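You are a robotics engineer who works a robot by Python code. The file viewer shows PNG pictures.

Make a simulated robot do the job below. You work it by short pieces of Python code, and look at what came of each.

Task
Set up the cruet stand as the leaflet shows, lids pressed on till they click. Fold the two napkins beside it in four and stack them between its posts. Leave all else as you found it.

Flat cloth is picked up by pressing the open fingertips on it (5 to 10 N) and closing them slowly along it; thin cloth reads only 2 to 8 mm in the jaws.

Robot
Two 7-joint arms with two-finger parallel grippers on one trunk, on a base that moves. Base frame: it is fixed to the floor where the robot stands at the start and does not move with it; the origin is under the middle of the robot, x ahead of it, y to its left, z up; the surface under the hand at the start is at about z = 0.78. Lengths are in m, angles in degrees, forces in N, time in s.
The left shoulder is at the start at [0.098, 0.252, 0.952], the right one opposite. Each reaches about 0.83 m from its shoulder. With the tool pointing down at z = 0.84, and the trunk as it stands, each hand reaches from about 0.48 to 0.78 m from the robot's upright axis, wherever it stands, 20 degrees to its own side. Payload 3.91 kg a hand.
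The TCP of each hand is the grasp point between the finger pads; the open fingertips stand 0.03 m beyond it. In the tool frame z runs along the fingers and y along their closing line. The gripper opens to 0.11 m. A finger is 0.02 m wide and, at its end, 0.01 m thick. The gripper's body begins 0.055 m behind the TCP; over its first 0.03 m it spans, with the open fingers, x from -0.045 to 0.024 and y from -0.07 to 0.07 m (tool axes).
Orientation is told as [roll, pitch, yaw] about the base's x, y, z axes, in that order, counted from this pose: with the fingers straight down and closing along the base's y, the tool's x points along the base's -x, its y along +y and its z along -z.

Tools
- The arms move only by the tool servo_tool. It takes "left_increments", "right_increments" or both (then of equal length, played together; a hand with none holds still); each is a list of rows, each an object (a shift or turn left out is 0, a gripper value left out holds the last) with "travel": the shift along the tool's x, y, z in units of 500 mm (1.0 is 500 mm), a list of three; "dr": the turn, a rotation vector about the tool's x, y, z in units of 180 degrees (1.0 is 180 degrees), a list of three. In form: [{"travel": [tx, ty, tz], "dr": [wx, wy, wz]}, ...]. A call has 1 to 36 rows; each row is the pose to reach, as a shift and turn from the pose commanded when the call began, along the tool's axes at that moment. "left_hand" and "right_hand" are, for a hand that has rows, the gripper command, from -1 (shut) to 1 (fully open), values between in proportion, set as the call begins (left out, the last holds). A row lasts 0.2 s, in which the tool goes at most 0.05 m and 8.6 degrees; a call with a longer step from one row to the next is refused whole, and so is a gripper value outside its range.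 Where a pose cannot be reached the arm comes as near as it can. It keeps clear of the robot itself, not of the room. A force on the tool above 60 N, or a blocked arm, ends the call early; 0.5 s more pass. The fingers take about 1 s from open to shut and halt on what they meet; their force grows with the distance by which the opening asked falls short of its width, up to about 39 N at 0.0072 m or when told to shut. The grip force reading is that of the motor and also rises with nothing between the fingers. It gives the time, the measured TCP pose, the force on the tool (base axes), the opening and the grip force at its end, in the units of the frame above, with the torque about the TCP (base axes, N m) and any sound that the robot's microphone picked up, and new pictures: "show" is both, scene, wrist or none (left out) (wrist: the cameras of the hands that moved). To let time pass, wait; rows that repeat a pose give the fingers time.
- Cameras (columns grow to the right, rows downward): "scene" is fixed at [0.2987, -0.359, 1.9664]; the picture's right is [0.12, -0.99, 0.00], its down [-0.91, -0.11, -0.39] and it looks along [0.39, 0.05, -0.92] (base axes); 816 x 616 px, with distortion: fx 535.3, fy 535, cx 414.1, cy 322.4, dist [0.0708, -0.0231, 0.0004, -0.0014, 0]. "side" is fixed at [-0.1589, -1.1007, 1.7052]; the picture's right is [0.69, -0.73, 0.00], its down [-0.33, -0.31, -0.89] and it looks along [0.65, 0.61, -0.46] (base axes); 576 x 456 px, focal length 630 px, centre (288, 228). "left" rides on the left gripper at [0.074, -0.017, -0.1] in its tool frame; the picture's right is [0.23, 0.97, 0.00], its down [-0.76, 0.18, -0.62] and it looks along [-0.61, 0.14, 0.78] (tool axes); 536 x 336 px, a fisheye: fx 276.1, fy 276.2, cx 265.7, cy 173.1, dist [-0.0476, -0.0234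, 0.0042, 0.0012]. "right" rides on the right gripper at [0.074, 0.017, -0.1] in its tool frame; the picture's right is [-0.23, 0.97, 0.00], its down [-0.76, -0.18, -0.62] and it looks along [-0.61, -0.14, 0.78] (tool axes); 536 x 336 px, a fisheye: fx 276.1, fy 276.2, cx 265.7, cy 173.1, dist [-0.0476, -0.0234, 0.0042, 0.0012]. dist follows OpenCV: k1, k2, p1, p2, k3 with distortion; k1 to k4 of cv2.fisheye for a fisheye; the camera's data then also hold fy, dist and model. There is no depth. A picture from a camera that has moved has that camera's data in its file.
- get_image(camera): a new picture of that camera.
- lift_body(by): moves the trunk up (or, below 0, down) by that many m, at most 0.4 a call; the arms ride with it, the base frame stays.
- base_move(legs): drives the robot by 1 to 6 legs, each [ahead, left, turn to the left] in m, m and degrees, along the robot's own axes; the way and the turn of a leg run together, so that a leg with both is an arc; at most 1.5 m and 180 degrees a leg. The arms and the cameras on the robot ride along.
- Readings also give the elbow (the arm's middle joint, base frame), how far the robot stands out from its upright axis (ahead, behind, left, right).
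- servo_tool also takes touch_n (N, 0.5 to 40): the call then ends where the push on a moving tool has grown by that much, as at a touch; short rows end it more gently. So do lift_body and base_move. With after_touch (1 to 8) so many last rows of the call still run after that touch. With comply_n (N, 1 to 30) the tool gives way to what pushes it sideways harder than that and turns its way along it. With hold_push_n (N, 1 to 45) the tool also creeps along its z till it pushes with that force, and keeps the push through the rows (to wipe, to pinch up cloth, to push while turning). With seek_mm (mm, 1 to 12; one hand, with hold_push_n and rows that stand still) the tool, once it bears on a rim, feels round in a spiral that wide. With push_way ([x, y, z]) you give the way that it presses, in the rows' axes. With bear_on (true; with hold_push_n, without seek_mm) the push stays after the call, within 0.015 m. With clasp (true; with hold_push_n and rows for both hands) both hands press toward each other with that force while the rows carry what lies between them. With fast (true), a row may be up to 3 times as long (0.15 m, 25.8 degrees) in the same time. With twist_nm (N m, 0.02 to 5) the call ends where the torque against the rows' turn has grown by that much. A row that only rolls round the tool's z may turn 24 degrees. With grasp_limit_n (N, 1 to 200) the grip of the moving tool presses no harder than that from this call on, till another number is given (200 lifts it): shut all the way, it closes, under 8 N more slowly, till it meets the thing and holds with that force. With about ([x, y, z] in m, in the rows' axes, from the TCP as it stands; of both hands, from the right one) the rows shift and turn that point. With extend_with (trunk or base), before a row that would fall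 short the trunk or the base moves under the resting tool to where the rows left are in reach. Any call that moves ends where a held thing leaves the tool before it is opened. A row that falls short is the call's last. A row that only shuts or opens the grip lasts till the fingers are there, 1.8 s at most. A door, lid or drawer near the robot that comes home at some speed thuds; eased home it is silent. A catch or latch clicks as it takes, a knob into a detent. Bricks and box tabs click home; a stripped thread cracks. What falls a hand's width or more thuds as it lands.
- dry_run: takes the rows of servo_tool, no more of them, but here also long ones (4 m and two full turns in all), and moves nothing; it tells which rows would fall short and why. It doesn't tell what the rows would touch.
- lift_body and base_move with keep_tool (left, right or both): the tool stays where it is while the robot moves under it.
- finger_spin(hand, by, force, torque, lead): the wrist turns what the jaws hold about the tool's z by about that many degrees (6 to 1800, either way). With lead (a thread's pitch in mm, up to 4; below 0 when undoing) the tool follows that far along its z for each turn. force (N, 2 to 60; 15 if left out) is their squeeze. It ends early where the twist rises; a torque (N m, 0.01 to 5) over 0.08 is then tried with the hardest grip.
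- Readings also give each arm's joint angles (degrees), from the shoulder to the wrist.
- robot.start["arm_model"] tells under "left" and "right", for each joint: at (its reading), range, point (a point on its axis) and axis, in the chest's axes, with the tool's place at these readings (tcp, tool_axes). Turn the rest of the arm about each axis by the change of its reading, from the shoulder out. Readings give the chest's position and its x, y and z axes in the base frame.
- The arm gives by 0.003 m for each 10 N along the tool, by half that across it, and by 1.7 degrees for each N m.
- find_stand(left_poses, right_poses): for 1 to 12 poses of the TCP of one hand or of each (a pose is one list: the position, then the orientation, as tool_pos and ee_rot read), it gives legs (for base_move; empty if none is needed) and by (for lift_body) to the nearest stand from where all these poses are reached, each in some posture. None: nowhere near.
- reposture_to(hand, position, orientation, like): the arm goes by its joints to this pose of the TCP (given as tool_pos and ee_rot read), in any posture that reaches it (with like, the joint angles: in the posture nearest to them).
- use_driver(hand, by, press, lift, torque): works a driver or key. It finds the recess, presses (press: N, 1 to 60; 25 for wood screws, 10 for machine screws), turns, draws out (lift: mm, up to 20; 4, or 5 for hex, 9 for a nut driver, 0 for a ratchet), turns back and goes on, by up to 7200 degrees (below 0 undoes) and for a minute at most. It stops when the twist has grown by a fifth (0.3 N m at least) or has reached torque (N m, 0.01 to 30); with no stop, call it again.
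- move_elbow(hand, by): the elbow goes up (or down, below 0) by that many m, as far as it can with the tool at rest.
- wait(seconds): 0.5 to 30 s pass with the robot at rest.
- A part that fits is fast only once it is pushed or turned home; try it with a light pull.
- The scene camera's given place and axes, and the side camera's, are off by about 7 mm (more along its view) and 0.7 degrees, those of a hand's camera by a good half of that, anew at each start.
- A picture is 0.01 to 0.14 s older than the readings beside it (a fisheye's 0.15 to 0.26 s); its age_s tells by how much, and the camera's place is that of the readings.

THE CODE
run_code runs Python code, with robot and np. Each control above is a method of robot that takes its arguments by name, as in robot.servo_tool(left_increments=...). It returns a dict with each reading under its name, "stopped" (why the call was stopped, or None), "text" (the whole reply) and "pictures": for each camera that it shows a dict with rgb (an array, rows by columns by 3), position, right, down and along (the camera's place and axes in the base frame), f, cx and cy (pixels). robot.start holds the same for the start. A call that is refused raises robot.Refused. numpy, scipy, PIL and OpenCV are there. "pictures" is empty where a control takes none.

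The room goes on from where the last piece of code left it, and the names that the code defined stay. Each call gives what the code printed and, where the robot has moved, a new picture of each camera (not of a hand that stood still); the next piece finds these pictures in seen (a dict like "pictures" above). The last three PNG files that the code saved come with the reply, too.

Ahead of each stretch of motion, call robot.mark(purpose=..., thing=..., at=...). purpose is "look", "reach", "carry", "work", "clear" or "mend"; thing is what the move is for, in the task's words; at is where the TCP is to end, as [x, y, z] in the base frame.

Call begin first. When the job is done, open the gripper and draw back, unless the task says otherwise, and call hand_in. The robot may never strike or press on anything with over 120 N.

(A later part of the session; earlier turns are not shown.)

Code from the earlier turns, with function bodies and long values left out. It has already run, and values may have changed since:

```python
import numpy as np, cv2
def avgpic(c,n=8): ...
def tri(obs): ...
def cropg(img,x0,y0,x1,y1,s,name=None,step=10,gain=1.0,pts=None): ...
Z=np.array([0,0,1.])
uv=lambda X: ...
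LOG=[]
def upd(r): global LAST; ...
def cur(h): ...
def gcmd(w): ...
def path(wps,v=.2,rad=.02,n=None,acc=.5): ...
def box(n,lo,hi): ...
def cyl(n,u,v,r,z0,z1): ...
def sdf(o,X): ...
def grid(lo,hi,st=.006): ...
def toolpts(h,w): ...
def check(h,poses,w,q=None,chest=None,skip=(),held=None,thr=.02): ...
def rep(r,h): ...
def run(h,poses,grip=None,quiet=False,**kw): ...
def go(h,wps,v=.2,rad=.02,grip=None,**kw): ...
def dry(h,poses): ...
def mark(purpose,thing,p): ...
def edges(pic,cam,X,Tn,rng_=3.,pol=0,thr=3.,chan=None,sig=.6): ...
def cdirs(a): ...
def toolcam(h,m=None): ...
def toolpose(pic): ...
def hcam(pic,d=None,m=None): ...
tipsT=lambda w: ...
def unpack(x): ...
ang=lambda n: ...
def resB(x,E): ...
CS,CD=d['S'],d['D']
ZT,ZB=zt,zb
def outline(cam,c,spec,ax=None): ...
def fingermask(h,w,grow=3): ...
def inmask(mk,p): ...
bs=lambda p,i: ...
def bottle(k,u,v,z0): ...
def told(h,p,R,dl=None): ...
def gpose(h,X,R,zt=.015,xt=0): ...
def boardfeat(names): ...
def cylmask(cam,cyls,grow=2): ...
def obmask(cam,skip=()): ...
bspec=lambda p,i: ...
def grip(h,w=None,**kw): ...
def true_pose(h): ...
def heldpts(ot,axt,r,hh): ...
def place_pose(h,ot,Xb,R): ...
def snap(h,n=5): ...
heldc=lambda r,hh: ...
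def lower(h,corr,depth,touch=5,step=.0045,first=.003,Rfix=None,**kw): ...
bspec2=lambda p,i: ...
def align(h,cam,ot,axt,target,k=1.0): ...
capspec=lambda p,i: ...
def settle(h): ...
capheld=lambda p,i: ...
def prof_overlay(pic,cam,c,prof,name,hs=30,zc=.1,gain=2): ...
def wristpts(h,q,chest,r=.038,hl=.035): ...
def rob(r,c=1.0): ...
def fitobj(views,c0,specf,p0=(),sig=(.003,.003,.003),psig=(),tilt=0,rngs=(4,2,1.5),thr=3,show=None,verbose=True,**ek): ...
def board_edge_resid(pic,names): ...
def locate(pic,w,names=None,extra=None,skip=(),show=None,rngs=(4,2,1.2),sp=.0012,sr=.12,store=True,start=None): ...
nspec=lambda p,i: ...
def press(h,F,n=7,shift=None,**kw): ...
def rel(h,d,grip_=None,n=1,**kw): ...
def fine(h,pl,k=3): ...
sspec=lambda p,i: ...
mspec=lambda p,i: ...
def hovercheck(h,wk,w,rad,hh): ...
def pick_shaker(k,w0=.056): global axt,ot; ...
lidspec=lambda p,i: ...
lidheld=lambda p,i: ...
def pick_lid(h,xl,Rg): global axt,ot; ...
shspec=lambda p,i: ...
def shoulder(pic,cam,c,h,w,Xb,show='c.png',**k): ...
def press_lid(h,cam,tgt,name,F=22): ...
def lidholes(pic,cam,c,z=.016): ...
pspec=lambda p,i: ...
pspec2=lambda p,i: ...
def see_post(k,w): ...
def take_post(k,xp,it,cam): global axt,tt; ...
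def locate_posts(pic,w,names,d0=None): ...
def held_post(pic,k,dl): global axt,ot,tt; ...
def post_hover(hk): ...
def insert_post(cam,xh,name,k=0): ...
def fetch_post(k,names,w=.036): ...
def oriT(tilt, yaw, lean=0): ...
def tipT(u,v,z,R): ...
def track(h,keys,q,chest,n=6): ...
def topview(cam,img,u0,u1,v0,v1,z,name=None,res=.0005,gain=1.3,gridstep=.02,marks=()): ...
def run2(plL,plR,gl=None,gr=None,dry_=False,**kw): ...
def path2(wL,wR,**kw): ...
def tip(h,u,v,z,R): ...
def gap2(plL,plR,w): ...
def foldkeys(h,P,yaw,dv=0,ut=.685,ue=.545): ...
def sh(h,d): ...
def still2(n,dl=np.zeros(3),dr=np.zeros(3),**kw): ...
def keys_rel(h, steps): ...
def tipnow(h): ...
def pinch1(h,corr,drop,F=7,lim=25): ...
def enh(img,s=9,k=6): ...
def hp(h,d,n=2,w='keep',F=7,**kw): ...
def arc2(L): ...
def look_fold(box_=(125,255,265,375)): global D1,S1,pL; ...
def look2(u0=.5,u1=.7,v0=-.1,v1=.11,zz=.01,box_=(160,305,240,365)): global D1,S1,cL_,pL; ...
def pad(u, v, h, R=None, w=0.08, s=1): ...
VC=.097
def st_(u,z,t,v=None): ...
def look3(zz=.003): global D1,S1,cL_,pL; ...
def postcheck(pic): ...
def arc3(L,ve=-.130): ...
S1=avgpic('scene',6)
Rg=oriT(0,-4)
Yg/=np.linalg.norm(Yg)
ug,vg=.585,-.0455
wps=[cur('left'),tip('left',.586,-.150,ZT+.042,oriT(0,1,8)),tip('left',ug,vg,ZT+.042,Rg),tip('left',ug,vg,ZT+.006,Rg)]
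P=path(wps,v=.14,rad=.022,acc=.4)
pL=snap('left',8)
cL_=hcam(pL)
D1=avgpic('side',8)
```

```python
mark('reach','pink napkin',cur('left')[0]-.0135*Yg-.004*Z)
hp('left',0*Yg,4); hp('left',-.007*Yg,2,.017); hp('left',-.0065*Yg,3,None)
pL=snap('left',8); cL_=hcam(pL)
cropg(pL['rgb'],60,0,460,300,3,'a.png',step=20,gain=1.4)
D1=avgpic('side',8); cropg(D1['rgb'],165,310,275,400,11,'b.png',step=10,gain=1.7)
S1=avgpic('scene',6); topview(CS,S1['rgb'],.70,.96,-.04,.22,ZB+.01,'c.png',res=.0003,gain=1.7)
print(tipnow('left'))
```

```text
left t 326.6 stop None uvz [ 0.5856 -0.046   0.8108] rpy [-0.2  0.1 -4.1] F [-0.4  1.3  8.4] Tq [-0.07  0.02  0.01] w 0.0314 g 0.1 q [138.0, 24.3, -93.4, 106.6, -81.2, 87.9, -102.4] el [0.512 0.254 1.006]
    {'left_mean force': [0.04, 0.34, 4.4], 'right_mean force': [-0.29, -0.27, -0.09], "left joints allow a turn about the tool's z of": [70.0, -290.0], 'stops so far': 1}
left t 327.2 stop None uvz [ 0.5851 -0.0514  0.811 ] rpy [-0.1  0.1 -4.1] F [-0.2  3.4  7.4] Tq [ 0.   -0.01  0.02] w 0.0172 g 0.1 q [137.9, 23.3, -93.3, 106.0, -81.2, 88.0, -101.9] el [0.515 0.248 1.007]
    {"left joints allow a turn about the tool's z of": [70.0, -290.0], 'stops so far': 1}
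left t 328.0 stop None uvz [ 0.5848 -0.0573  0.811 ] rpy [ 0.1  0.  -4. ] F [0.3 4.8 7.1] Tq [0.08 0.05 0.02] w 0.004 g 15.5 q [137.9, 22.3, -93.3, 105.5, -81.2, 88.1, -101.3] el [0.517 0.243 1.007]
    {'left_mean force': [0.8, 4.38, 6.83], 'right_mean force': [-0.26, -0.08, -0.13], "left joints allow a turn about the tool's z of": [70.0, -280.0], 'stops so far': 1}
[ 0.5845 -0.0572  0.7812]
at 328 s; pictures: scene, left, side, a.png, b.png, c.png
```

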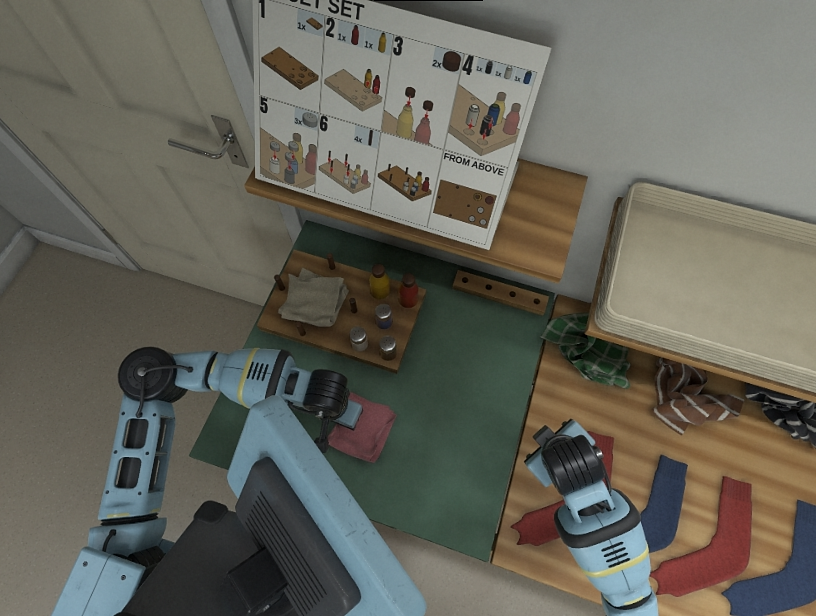

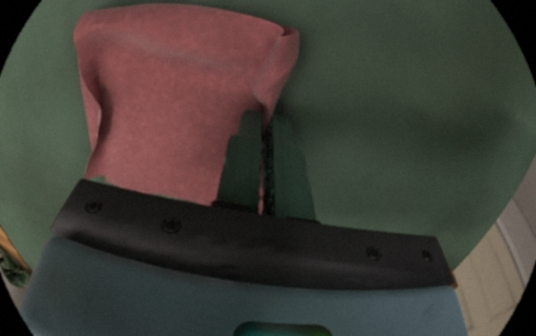

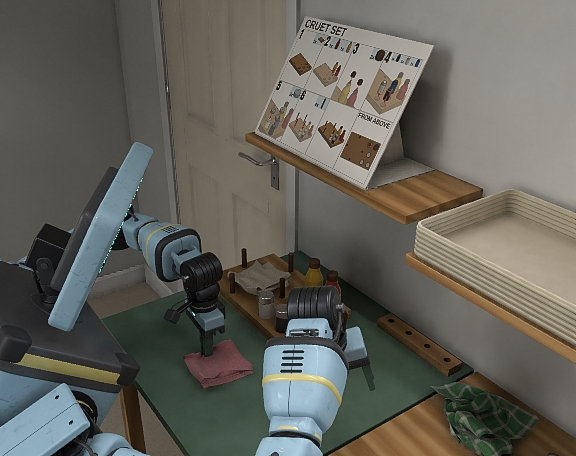

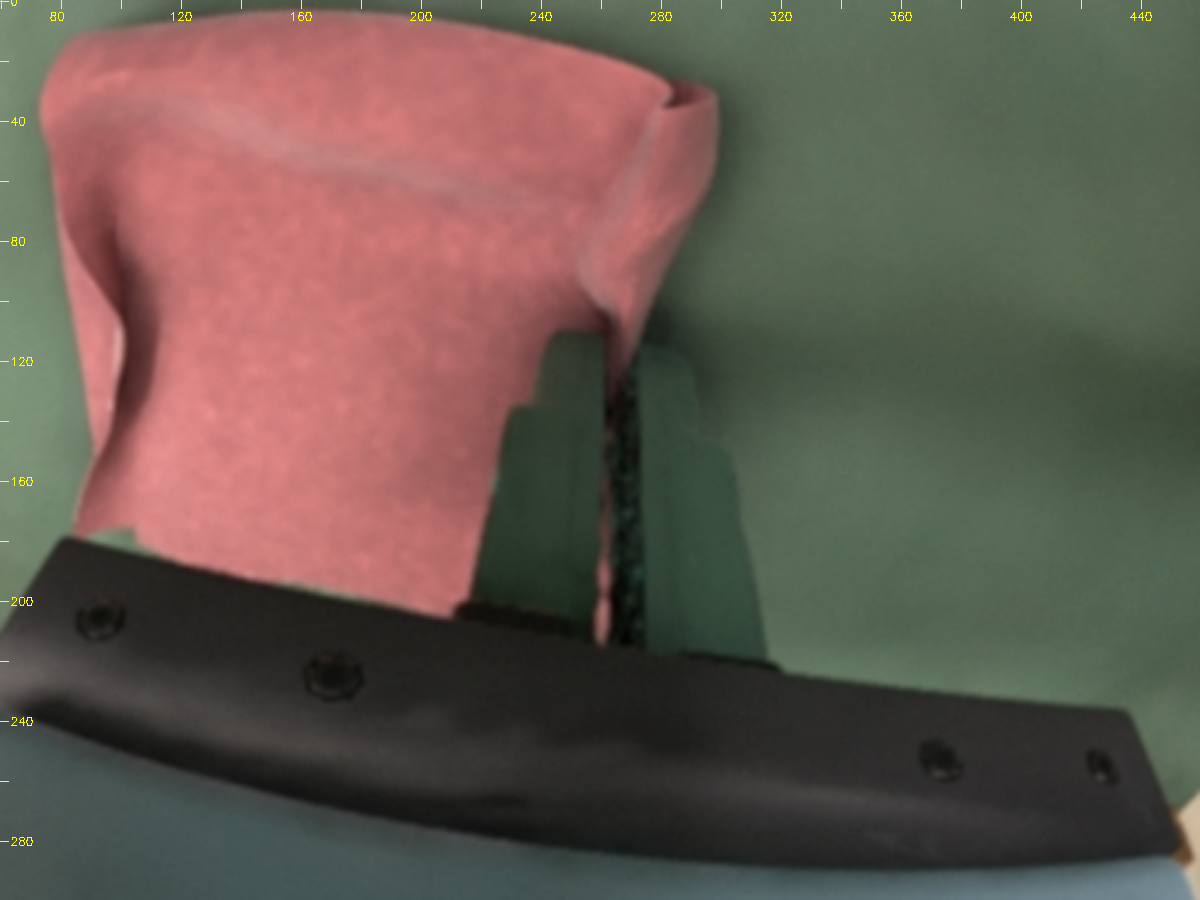

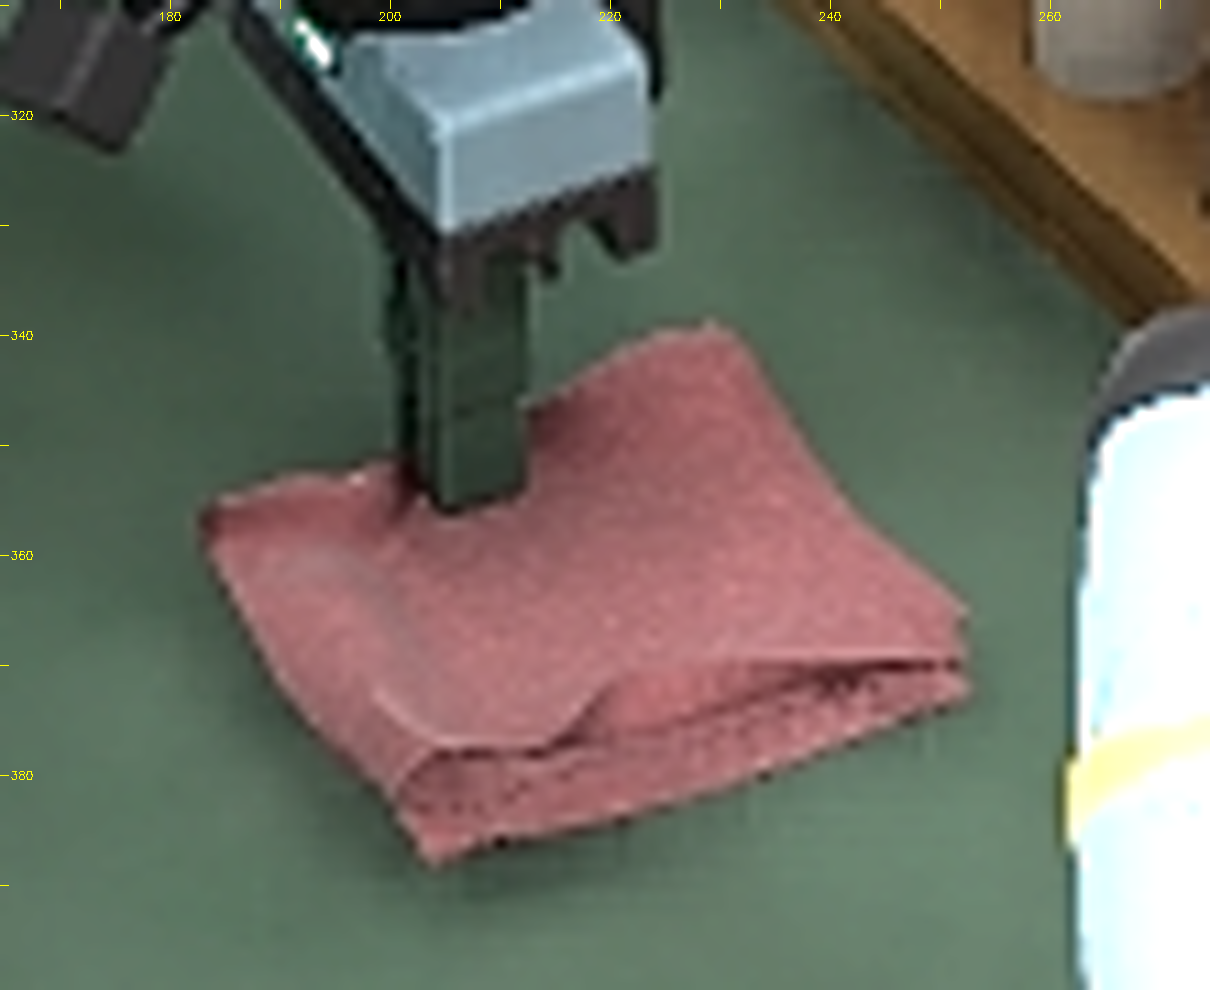

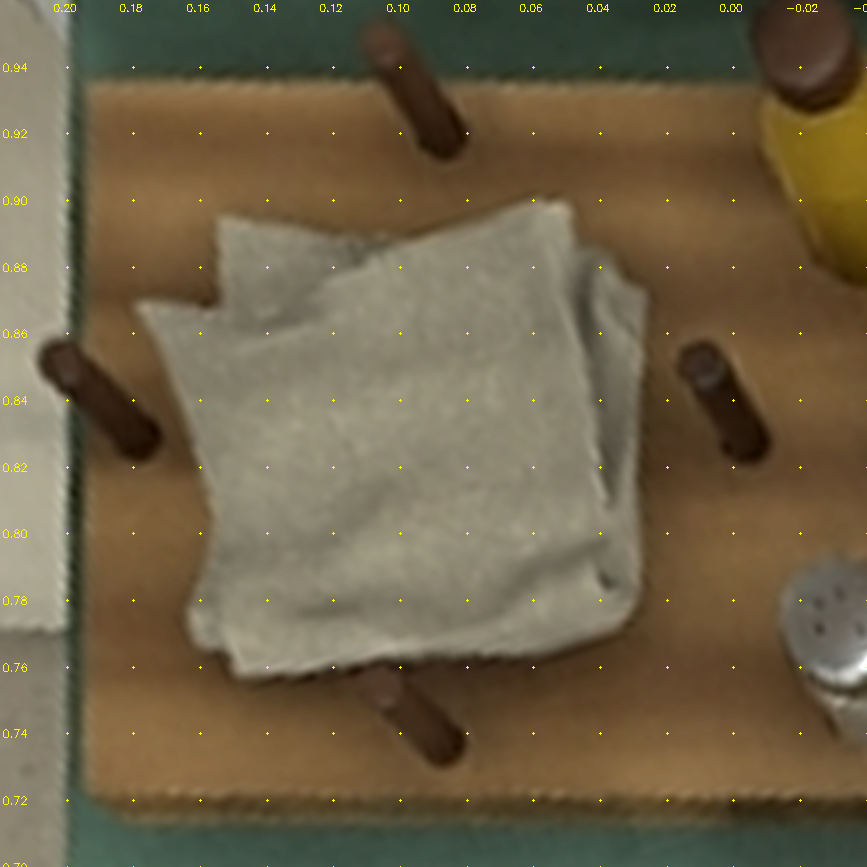

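```python
for r in LOG[-40:]:
    try:
        p=np.array(r['left_tool_pos']); print(r['time_s'],uv(p).round(3),r['left_width'],r['left_finger_force'])
    except Exception as e: pass
print(VC)
```

```text
174.7 [0.606 0.36  0.96 ] 0.1099 0.0
179.6 [0.606 0.36  0.96 ] 0.1099 0.0
182.6 [0.606 0.36  0.96 ] 0.1099 0.0
184.6 [0.606 0.36  0.96 ] 0.1099 0.0
191.1 [0.579 0.142 0.819] 0.0502 0.2
198.9 [0.682 0.142 0.936] 0.002 23.7
203.5 [0.521 0.143 0.816] 0.002 23.9
206.8 [0.504 0.141 0.83 ] 0.0198 0.0
210.8 [0.583 0.044 0.831] 0.0498 0.1
212.2 [0.582 0.044 0.817] 0.0498 0.0
219.4 [0.583 0.15  0.812] 0.0485 0.0
225.2 [0.588 0.104 0.893] 0.0026 28.1
229.9 [0.623 0.09  1.135] 0.0026 28.1
241.1 [ 0.612 -0.074  1.045] 0.0026 27.7
245.3 [0.614 0.174 0.844] 0.0026 28.2
248.9 [0.602 0.057 0.892] 0.0026 28.0
251.8 [ 0.595 -0.023  0.828] 0.0026 28.3
253.4 [ 0.593 -0.038  0.831] 0.0356 0.1
255.7 [ 0.563 -0.027  0.842] 0.0799 0.1
258.9 [ 0.548 -0.088  0.836] 0.0799 0.0
260.4 [ 0.559 -0.066  0.857] 0.0799 0.1
262.2 [0.605 0.066 0.84 ] 0.0314 0.1
263.8 [0.605 0.064 0.814] 0.0314 0.0
271.2 [0.69  0.093 1.027] 0.0026 38.8
275.4 [0.875 0.097 0.963] 0.0026 39.0
278.5 [0.814 0.096 0.902] 0.0026 38.5
281.1 [0.781 0.099 0.853] 0.0026 38.9
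282.0 [0.782 0.098 0.853] 0.0135 0.0
283.5 [0.782 0.098 0.913] 0.0135 0.1
287.2 [ 0.576 -0.175  0.815] 0.0505 0.0
296.7 [0.69  0.064 0.944] 0.002 23.9
301.0 [0.529 0.064 0.817] 0.002 23.6
304.1 [0.513 0.063 0.833] 0.0198 0.1
307.8 [0.587 0.082 0.821] 0.0389 0.1
309.6 [0.59  0.081 0.813] 0.0389 0.0
315.1 [ 0.589 -0.055  0.904] 0.0026 17.9
318.1 [ 0.584 -0.128  0.856] 0.0026 18.6
321.0 [ 0.587 -0.147  0.826] 0.0026 18.3
322.6 [ 0.586 -0.158  0.831] 0.0356 0.1
325.1 [ 0.586 -0.045  0.814] 0.0314 0.1
0.097
at 328 s; pictures: none, as the robot has not moved
```

```python
VC=.094
t0=tipnow('left')
wps=[cur('left'),tip('left',t0[0],t0[1]-.02,ZT+.04,Rg),tip('left',t0[0]+.003,t0[1]-.02,ZT+.125,oriT(2,4)),tip('left',.635,.01,.975,oriT(13,48)),tip('left',.70,VC,1.008,oriT(22,91))]
P=path(wps,v=.17,rad=.04,acc=.3); print(len(P)); check('left',P,.003,thr=.04)
mark('carry','pink napkin',P[-1][0])
run('left',P)
upd(robot.wait(seconds=.5))
pL=snap('left',6); cL_=hcam(pL)
cropg(pL['rgb'],60,0,460,300,3,'a.png',step=20,gain=1.4)
D1=avgpic('side',6); cropg(D1['rgb'],170,200,310,320,8,'b.png',step=10,gain=1.7)
print(tipnow('left'))
```

```text
22
 check n=22 ikerr 0.0001 q [161.  37. -92.  91. -81.  95. -35.] | fing-table 0.007@0
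left t 332.9 stop None uvz [0.69   0.0922 1.032 ] rpy [-21.7   0.4  90.7] F [ 0.2 -0.4 -0.5] Tq [ 0.04 -0.    0.01] w 0.0033 g 14.0 q [158.0, 37.2, -87.7, 90.9, -83.3, 97.0, -35.1] el [0.446 0.322 1.095]
    {"left joints allow a turn about the tool's z of": [130.0, -210.0], 'stops so far': 1}
 settled by mm [ 0.4 -0.4  0.1] deg 0.17
[0.7018 0.0917 1.0043]
at 333 s; pictures: scene, left, side, a.png, b.png
```

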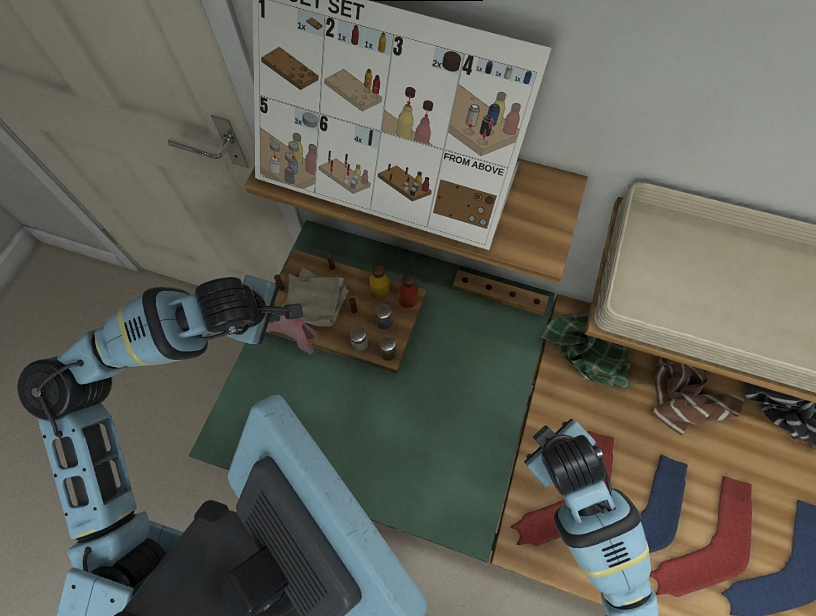

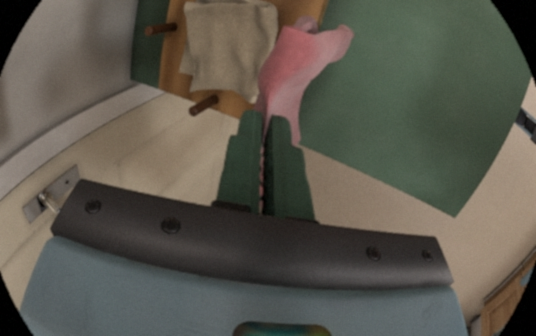

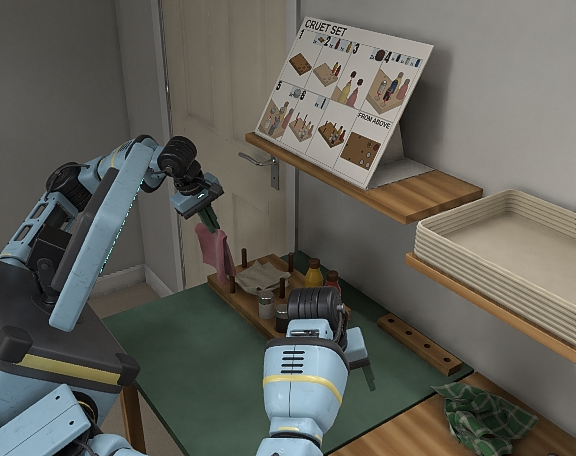

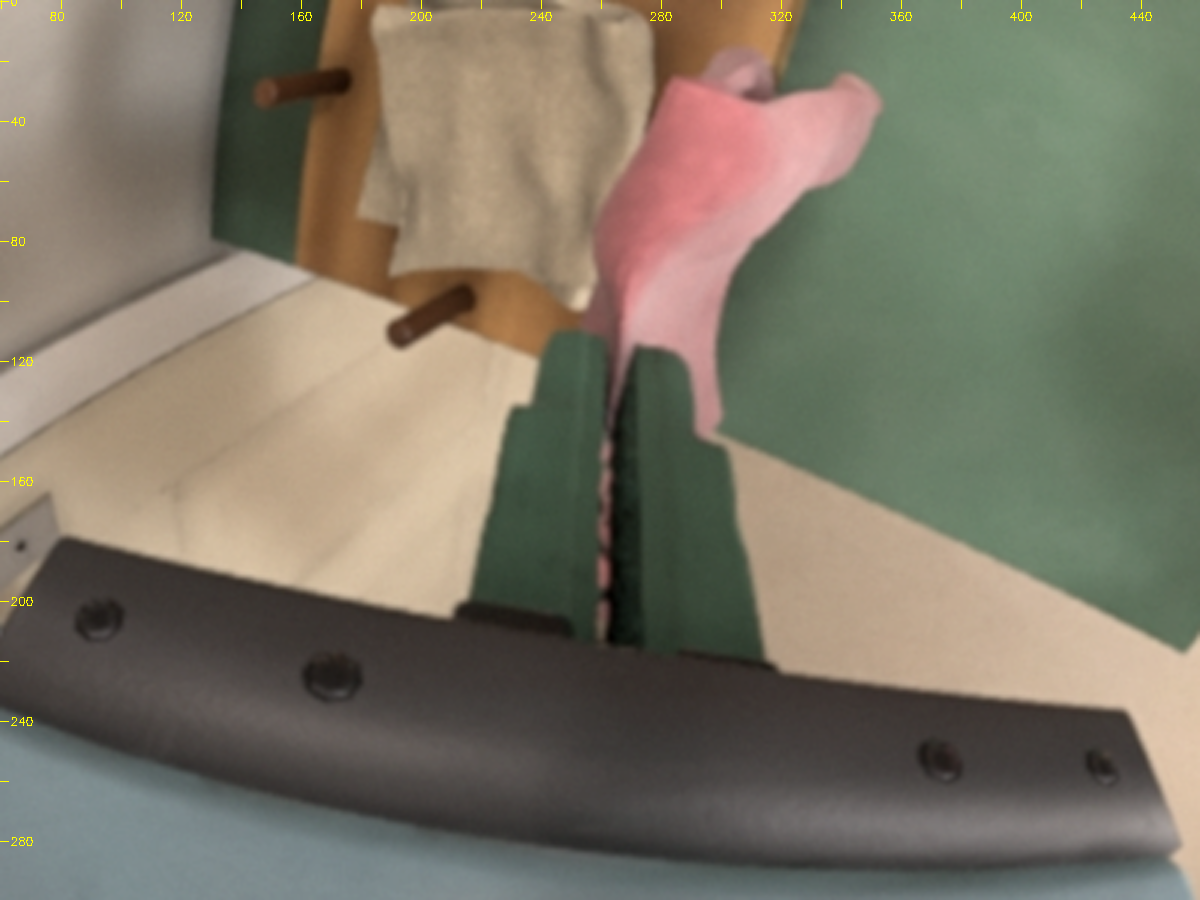

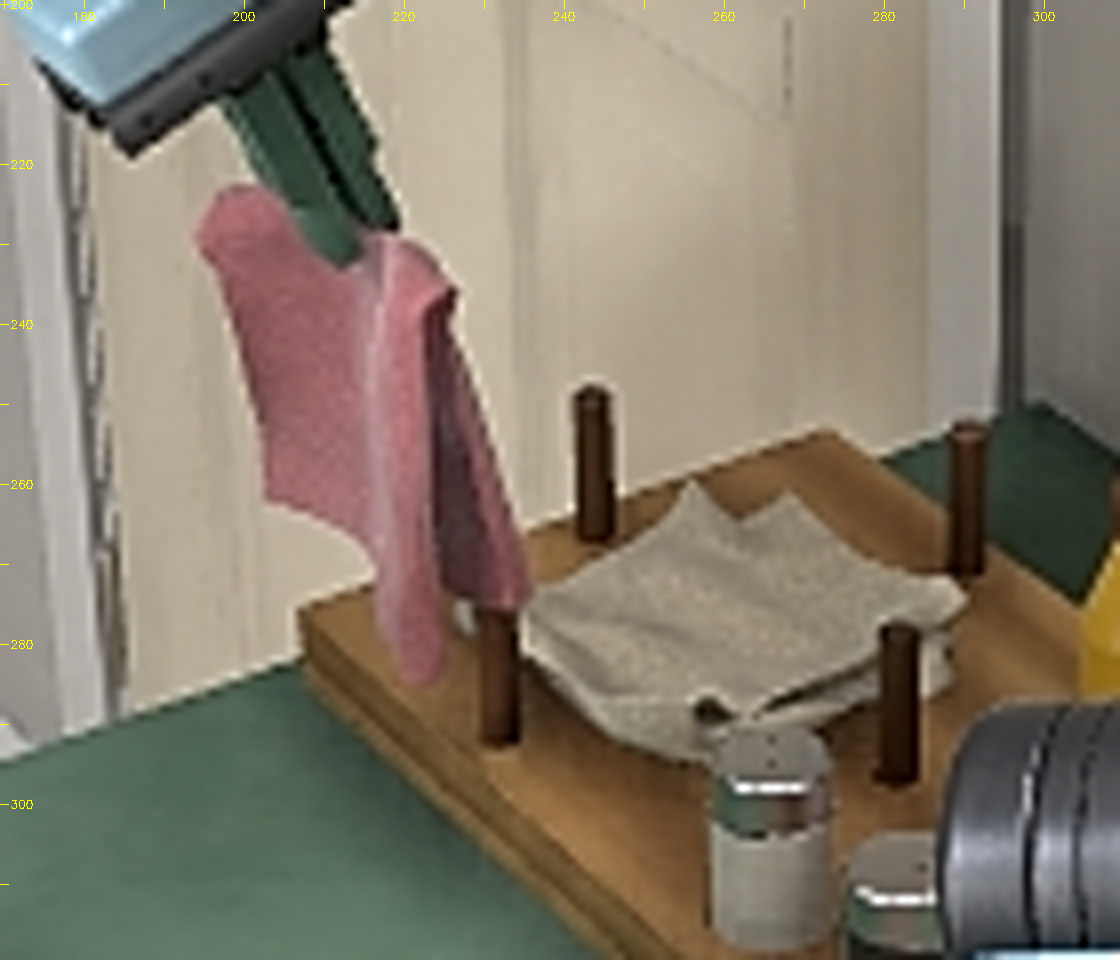

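```python
S1=avgpic('scene',8); D1=avgpic('side',8); pL=snap('left',8); cL_=hcam(pL)
cropg(S1['rgb'],250,260,360,360,10,'c.png',step=10,gain=1.7)
cropg(pL['rgb'],160,0,370,160,6,'a.png',step=10,gain=1.3)
cropg(D1['rgb'],185,215,300,300,11,'b.png',step=5,gain=1.7)
```

```text
at 333 s; pictures: c.png, a.png, b.png
```

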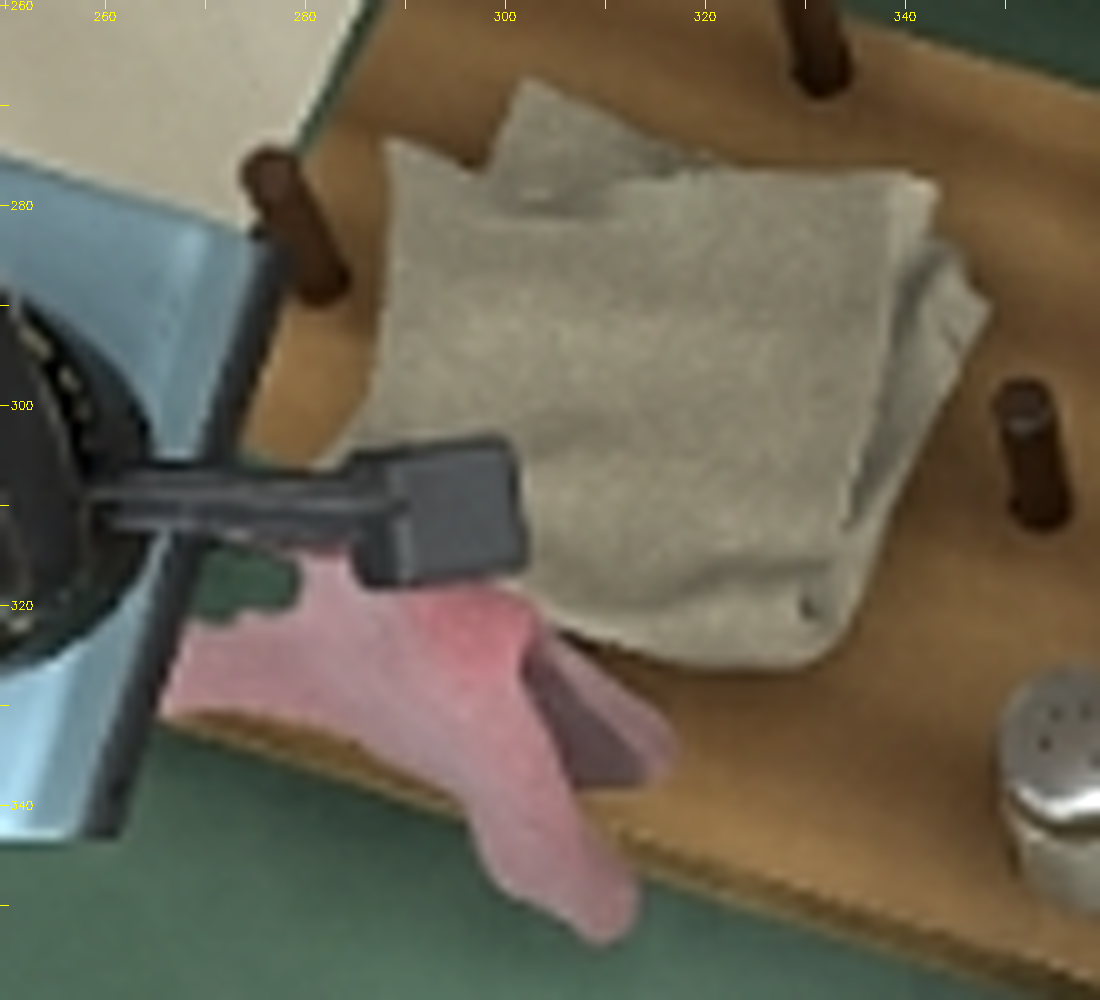

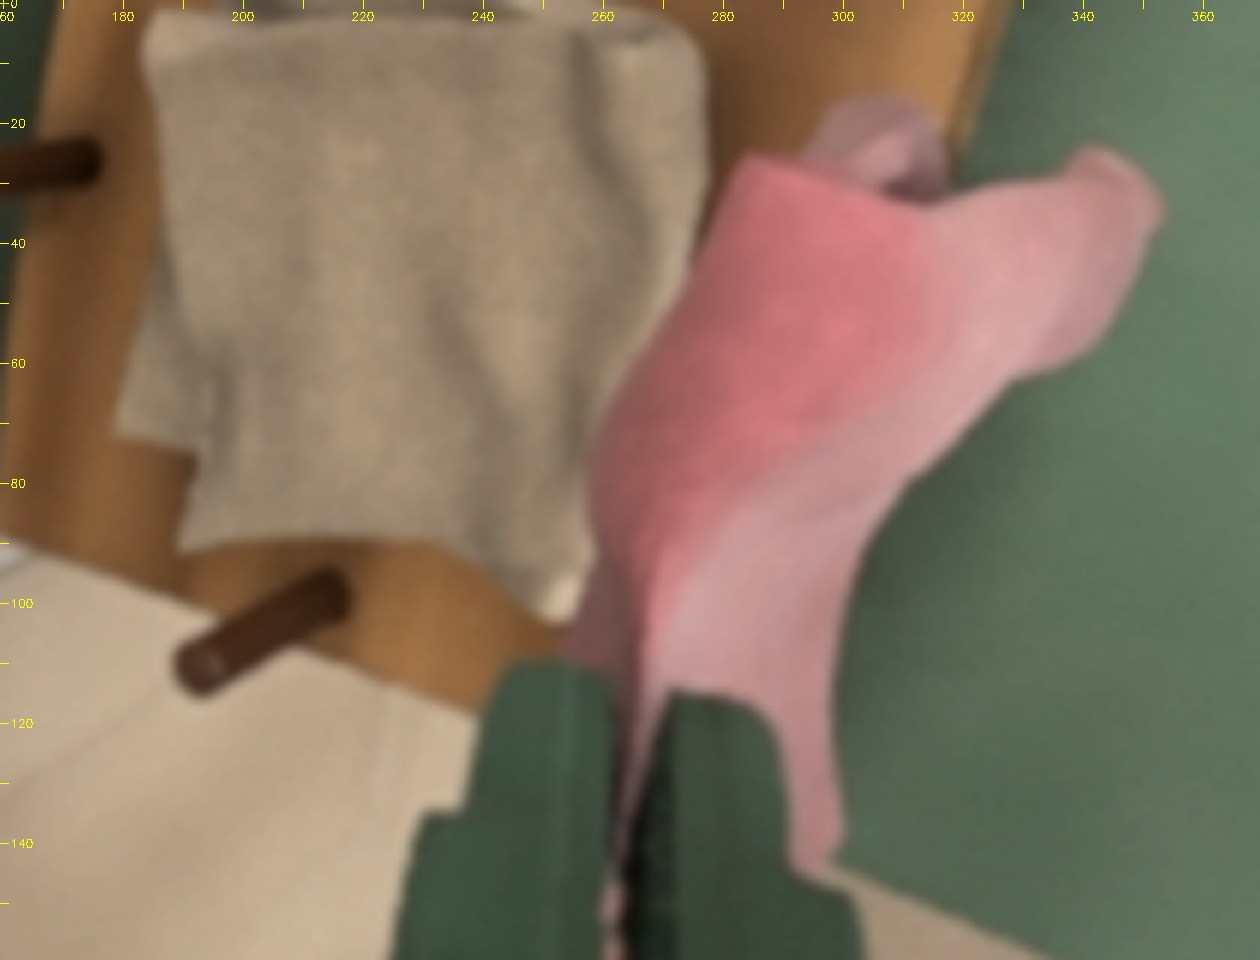

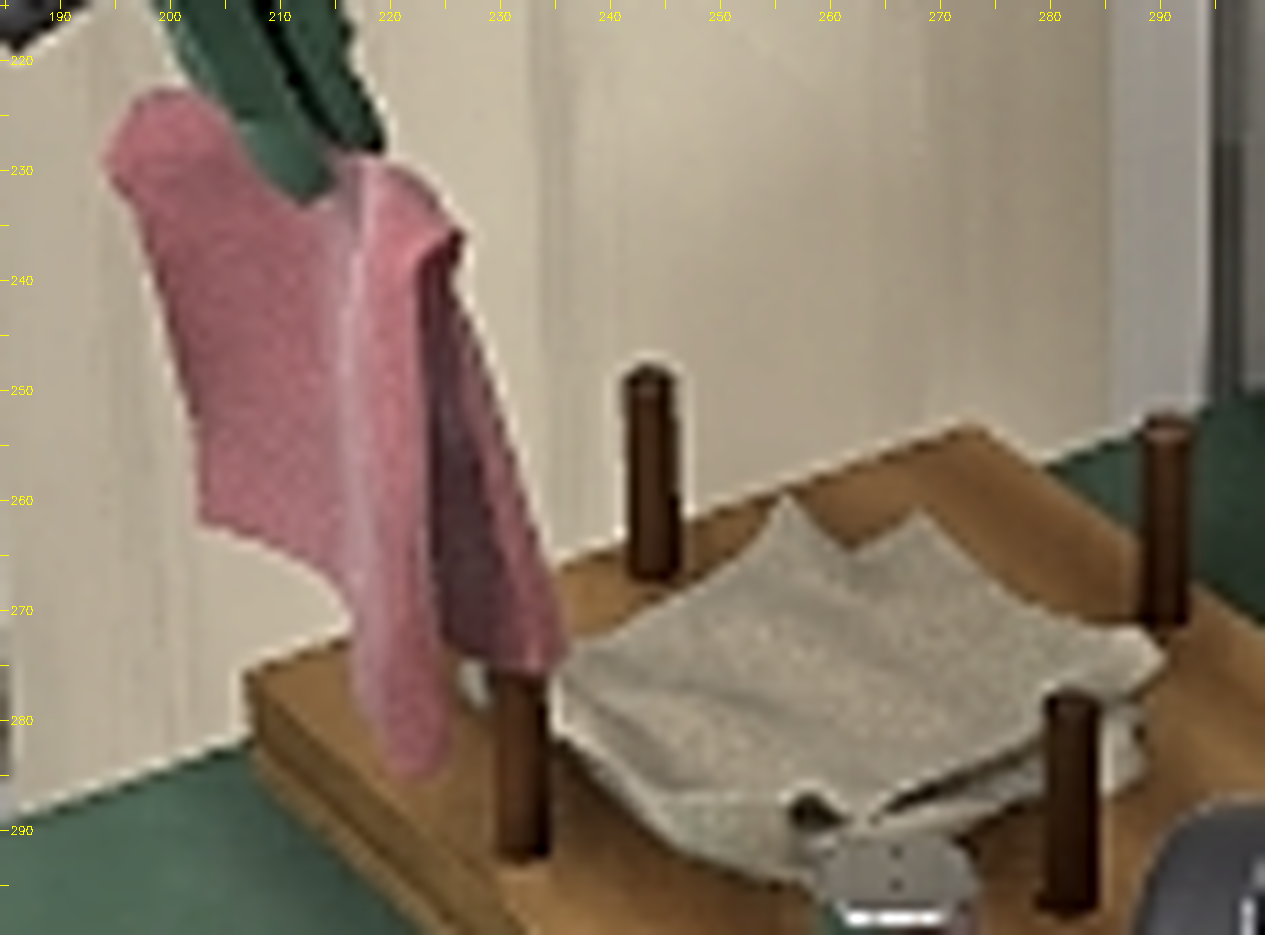

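```python
pts={
'pink bottom-half creased lower':[(CS,(310,353)),(CD,(222.5,284.5)),(cL_,(346,29))],
'pink top-half creased lower':[(CS,(316,336)),(CD,(234,275)),(cL_,(307,17))],
'pink spine creased end':[(CS,(303,321)),(CD,(226,236)),(cL_,(284,25))],
'beige back-left top corner':[(CS,(288,273.5)),(CD,(256,259.5)),(cL_,(189.5,91.5))],
'beige back-left 2nd corner':[(CS,(302,267)),(CD,(268,261)),(cL_,(178.5,72))],
'beige back-right top corner':[(CS,(343,278)),(CD,(290,274)),(cL_,(185,2))],
'beige front-left':[(CD,(227,276)),(cL_,(253,102.5))],
'post L top':[(CS,(277,276.5)),(CD,(243.5,249)),(cL_,(193,111))],
}
for k,o in pts.items():
    X,e=tri(o); print(k,uv(X),e)
```

```text
pink bottom-half creased lower [0.6836 0.0329 0.881 ] [array([ 1. , -1.9]), array([0.6, 0.4]), array([5. , 3.8])]
pink top-half creased lower [0.7171 0.0322 0.8972] [array([ 0.1, -1.4]), array([0.9, 0.1]), array([5.1, 2. ])]
pink spine creased end [0.7015 0.0333 1.0098] [array([ 0.2, -1.2]), array([ 1. , -0.2]), array([9.5, 4. ])]
beige back-left top corner [0.8702 0.1796 0.82  ] [array([ 0.2, -0.7]), array([-0.2, -0.1]), array([ 1.2, -0.3])]
beige back-left 2nd corner [0.8965 0.1564 0.8177] [array([-0.4, -0.2]), array([ 0.3, -0.2]), array([ 0.9, -0.4])]
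beige back-right top corner [0.8951 0.0487 0.83  ] [array([-0.4, -0.5]), array([ 0.4, -0.3]), array([ 1.8, -0.6])]
beige front-left [0.7759 0.1717 0.8039] [array([ 1.2, -0.2]), array([1.8, 1.6])]
post L top [0.8338 0.182  0.8641] [array([-0.1, -0. ]), array([ 0.2, -0.1]), array([ 0.5, -0.1])]
at 333 s; pictures: none, as the robot has not moved
```

```python
wps=[cur('left'),st_(.79,1.006,28),st_(.84,.966,33),st_(.899,.955,36)]
P=path(wps,v=.11,rad=.03,acc=.2); print(len(P)); check('left',P,.003,thr=.05)
mark('carry','pink napkin',P[-1][0])
run('left',P)
look3(.012)
print(tipnow('left'))
```

```text
13
 check n=13 ikerr 0.0000 q [147.  21. -92.  54. -99.  74. -55.] | wrist-shelf 0.029@12, body-shelf 0.047@6
left t 336.5 stop None uvz [0.8805 0.0944 0.9794] rpy [-36.3   0.7  90.6] F [-0.1 -0.  -0.8] Tq [-0.01 -0.05  0.  ] w 0.0033 g 14.2 q [146.6, 21.5, -91.7, 54.9, -99.0, 73.5, -54.3] el [0.506 0.239 1.053]
    {"left joints allow a turn about the tool's z of": [110.0, -230.0], 'stops so far': 1}
 settled by mm [ 0.4 -0.4  0.3] deg 0.24
[0.8986 0.0941 0.9556]
at 337 s; pictures: scene, left, side, a.png, b.png, c.png
```

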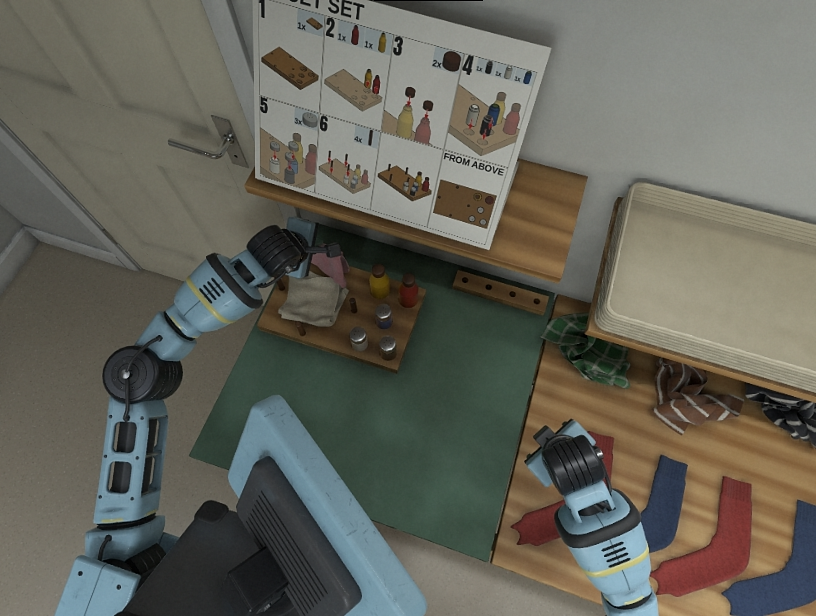

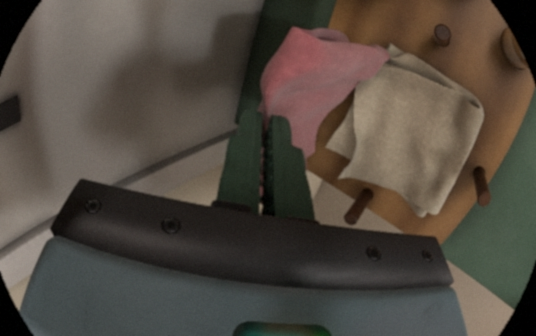

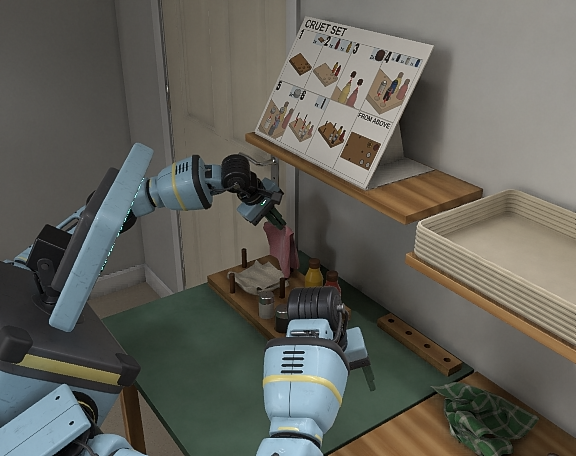

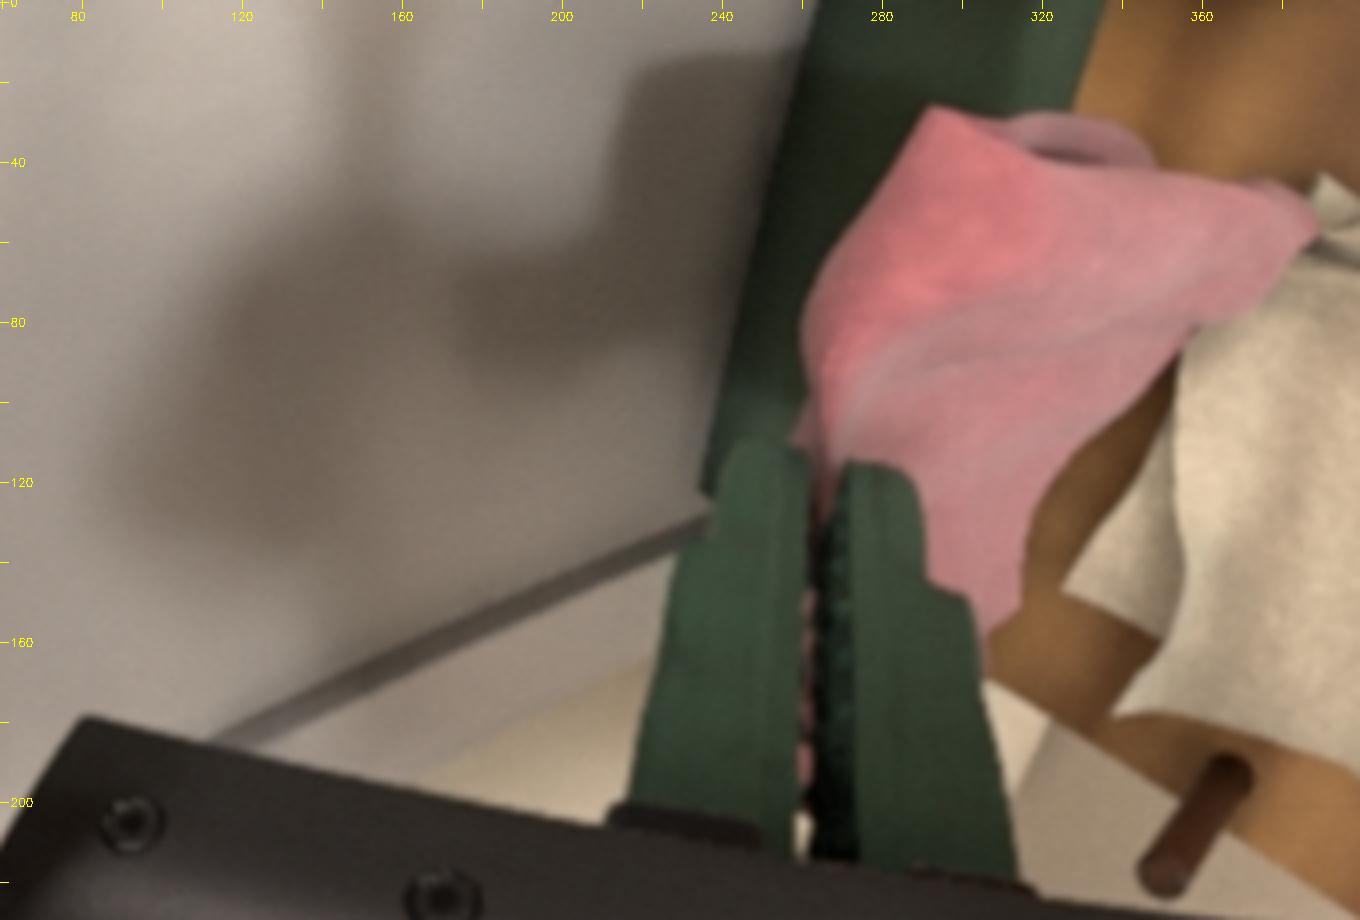

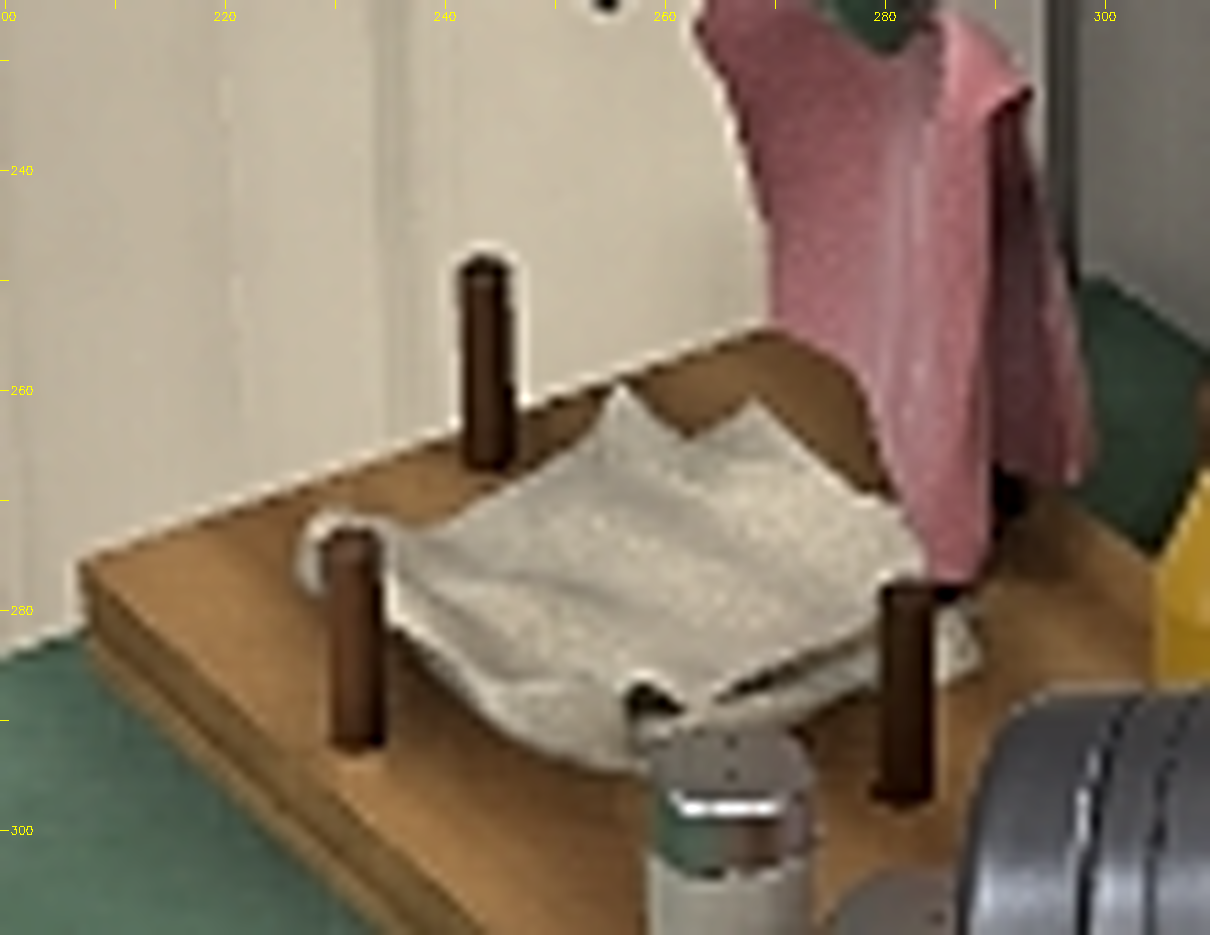

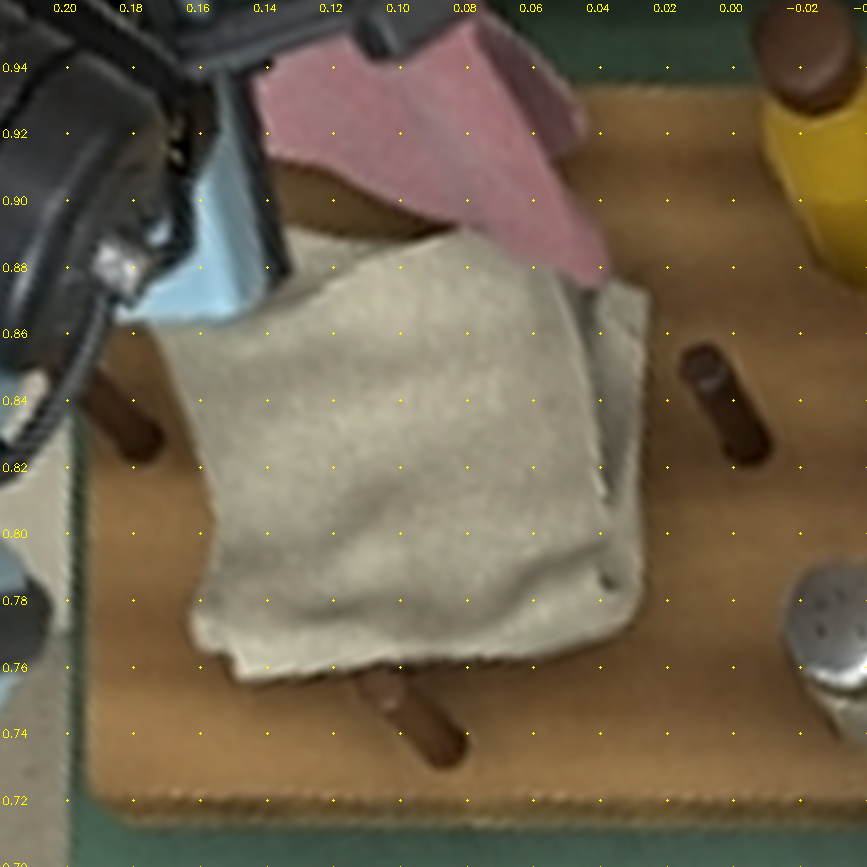

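```python
wps=[cur('left'),st_(.890,.936,35),st_(.862,.921,29),st_(.822,.886,17)]
P=path(wps,v=.06,rad=.02,acc=.15); print(len(P)); check('left',P,.003,thr=.03)
mark('carry','pink napkin',st_(.7815,.836,0)[0])
run('left',P)
look3(.012)
print(tipnow('left'))
```

```text
13
 check n=13 ikerr 0.0001 q [144.  25. -92.  63. -90.  87. -51.] | 
left t 339.8 stop None uvz [0.8133 0.0947 0.9146] rpy [-17.1   0.3  90.9] F [ 0.5 -0.5 -0.5] Tq [0.04 0.03 0.  ] w 0.0033 g 13.2 q [143.6, 25.4, -91.7, 63.6, -90.3, 87.0, -50.9] el [0.504 0.261 1.035]
    {"left joints allow a turn about the tool's z of": [120.0, -220.0], 'stops so far': 1}
 settled by mm [ 0.6 -0.7  0.6] deg 0.19
[0.8229 0.0941 0.8861]
at 340 s; pictures: scene, left, side, a.png, b.png, c.png
```

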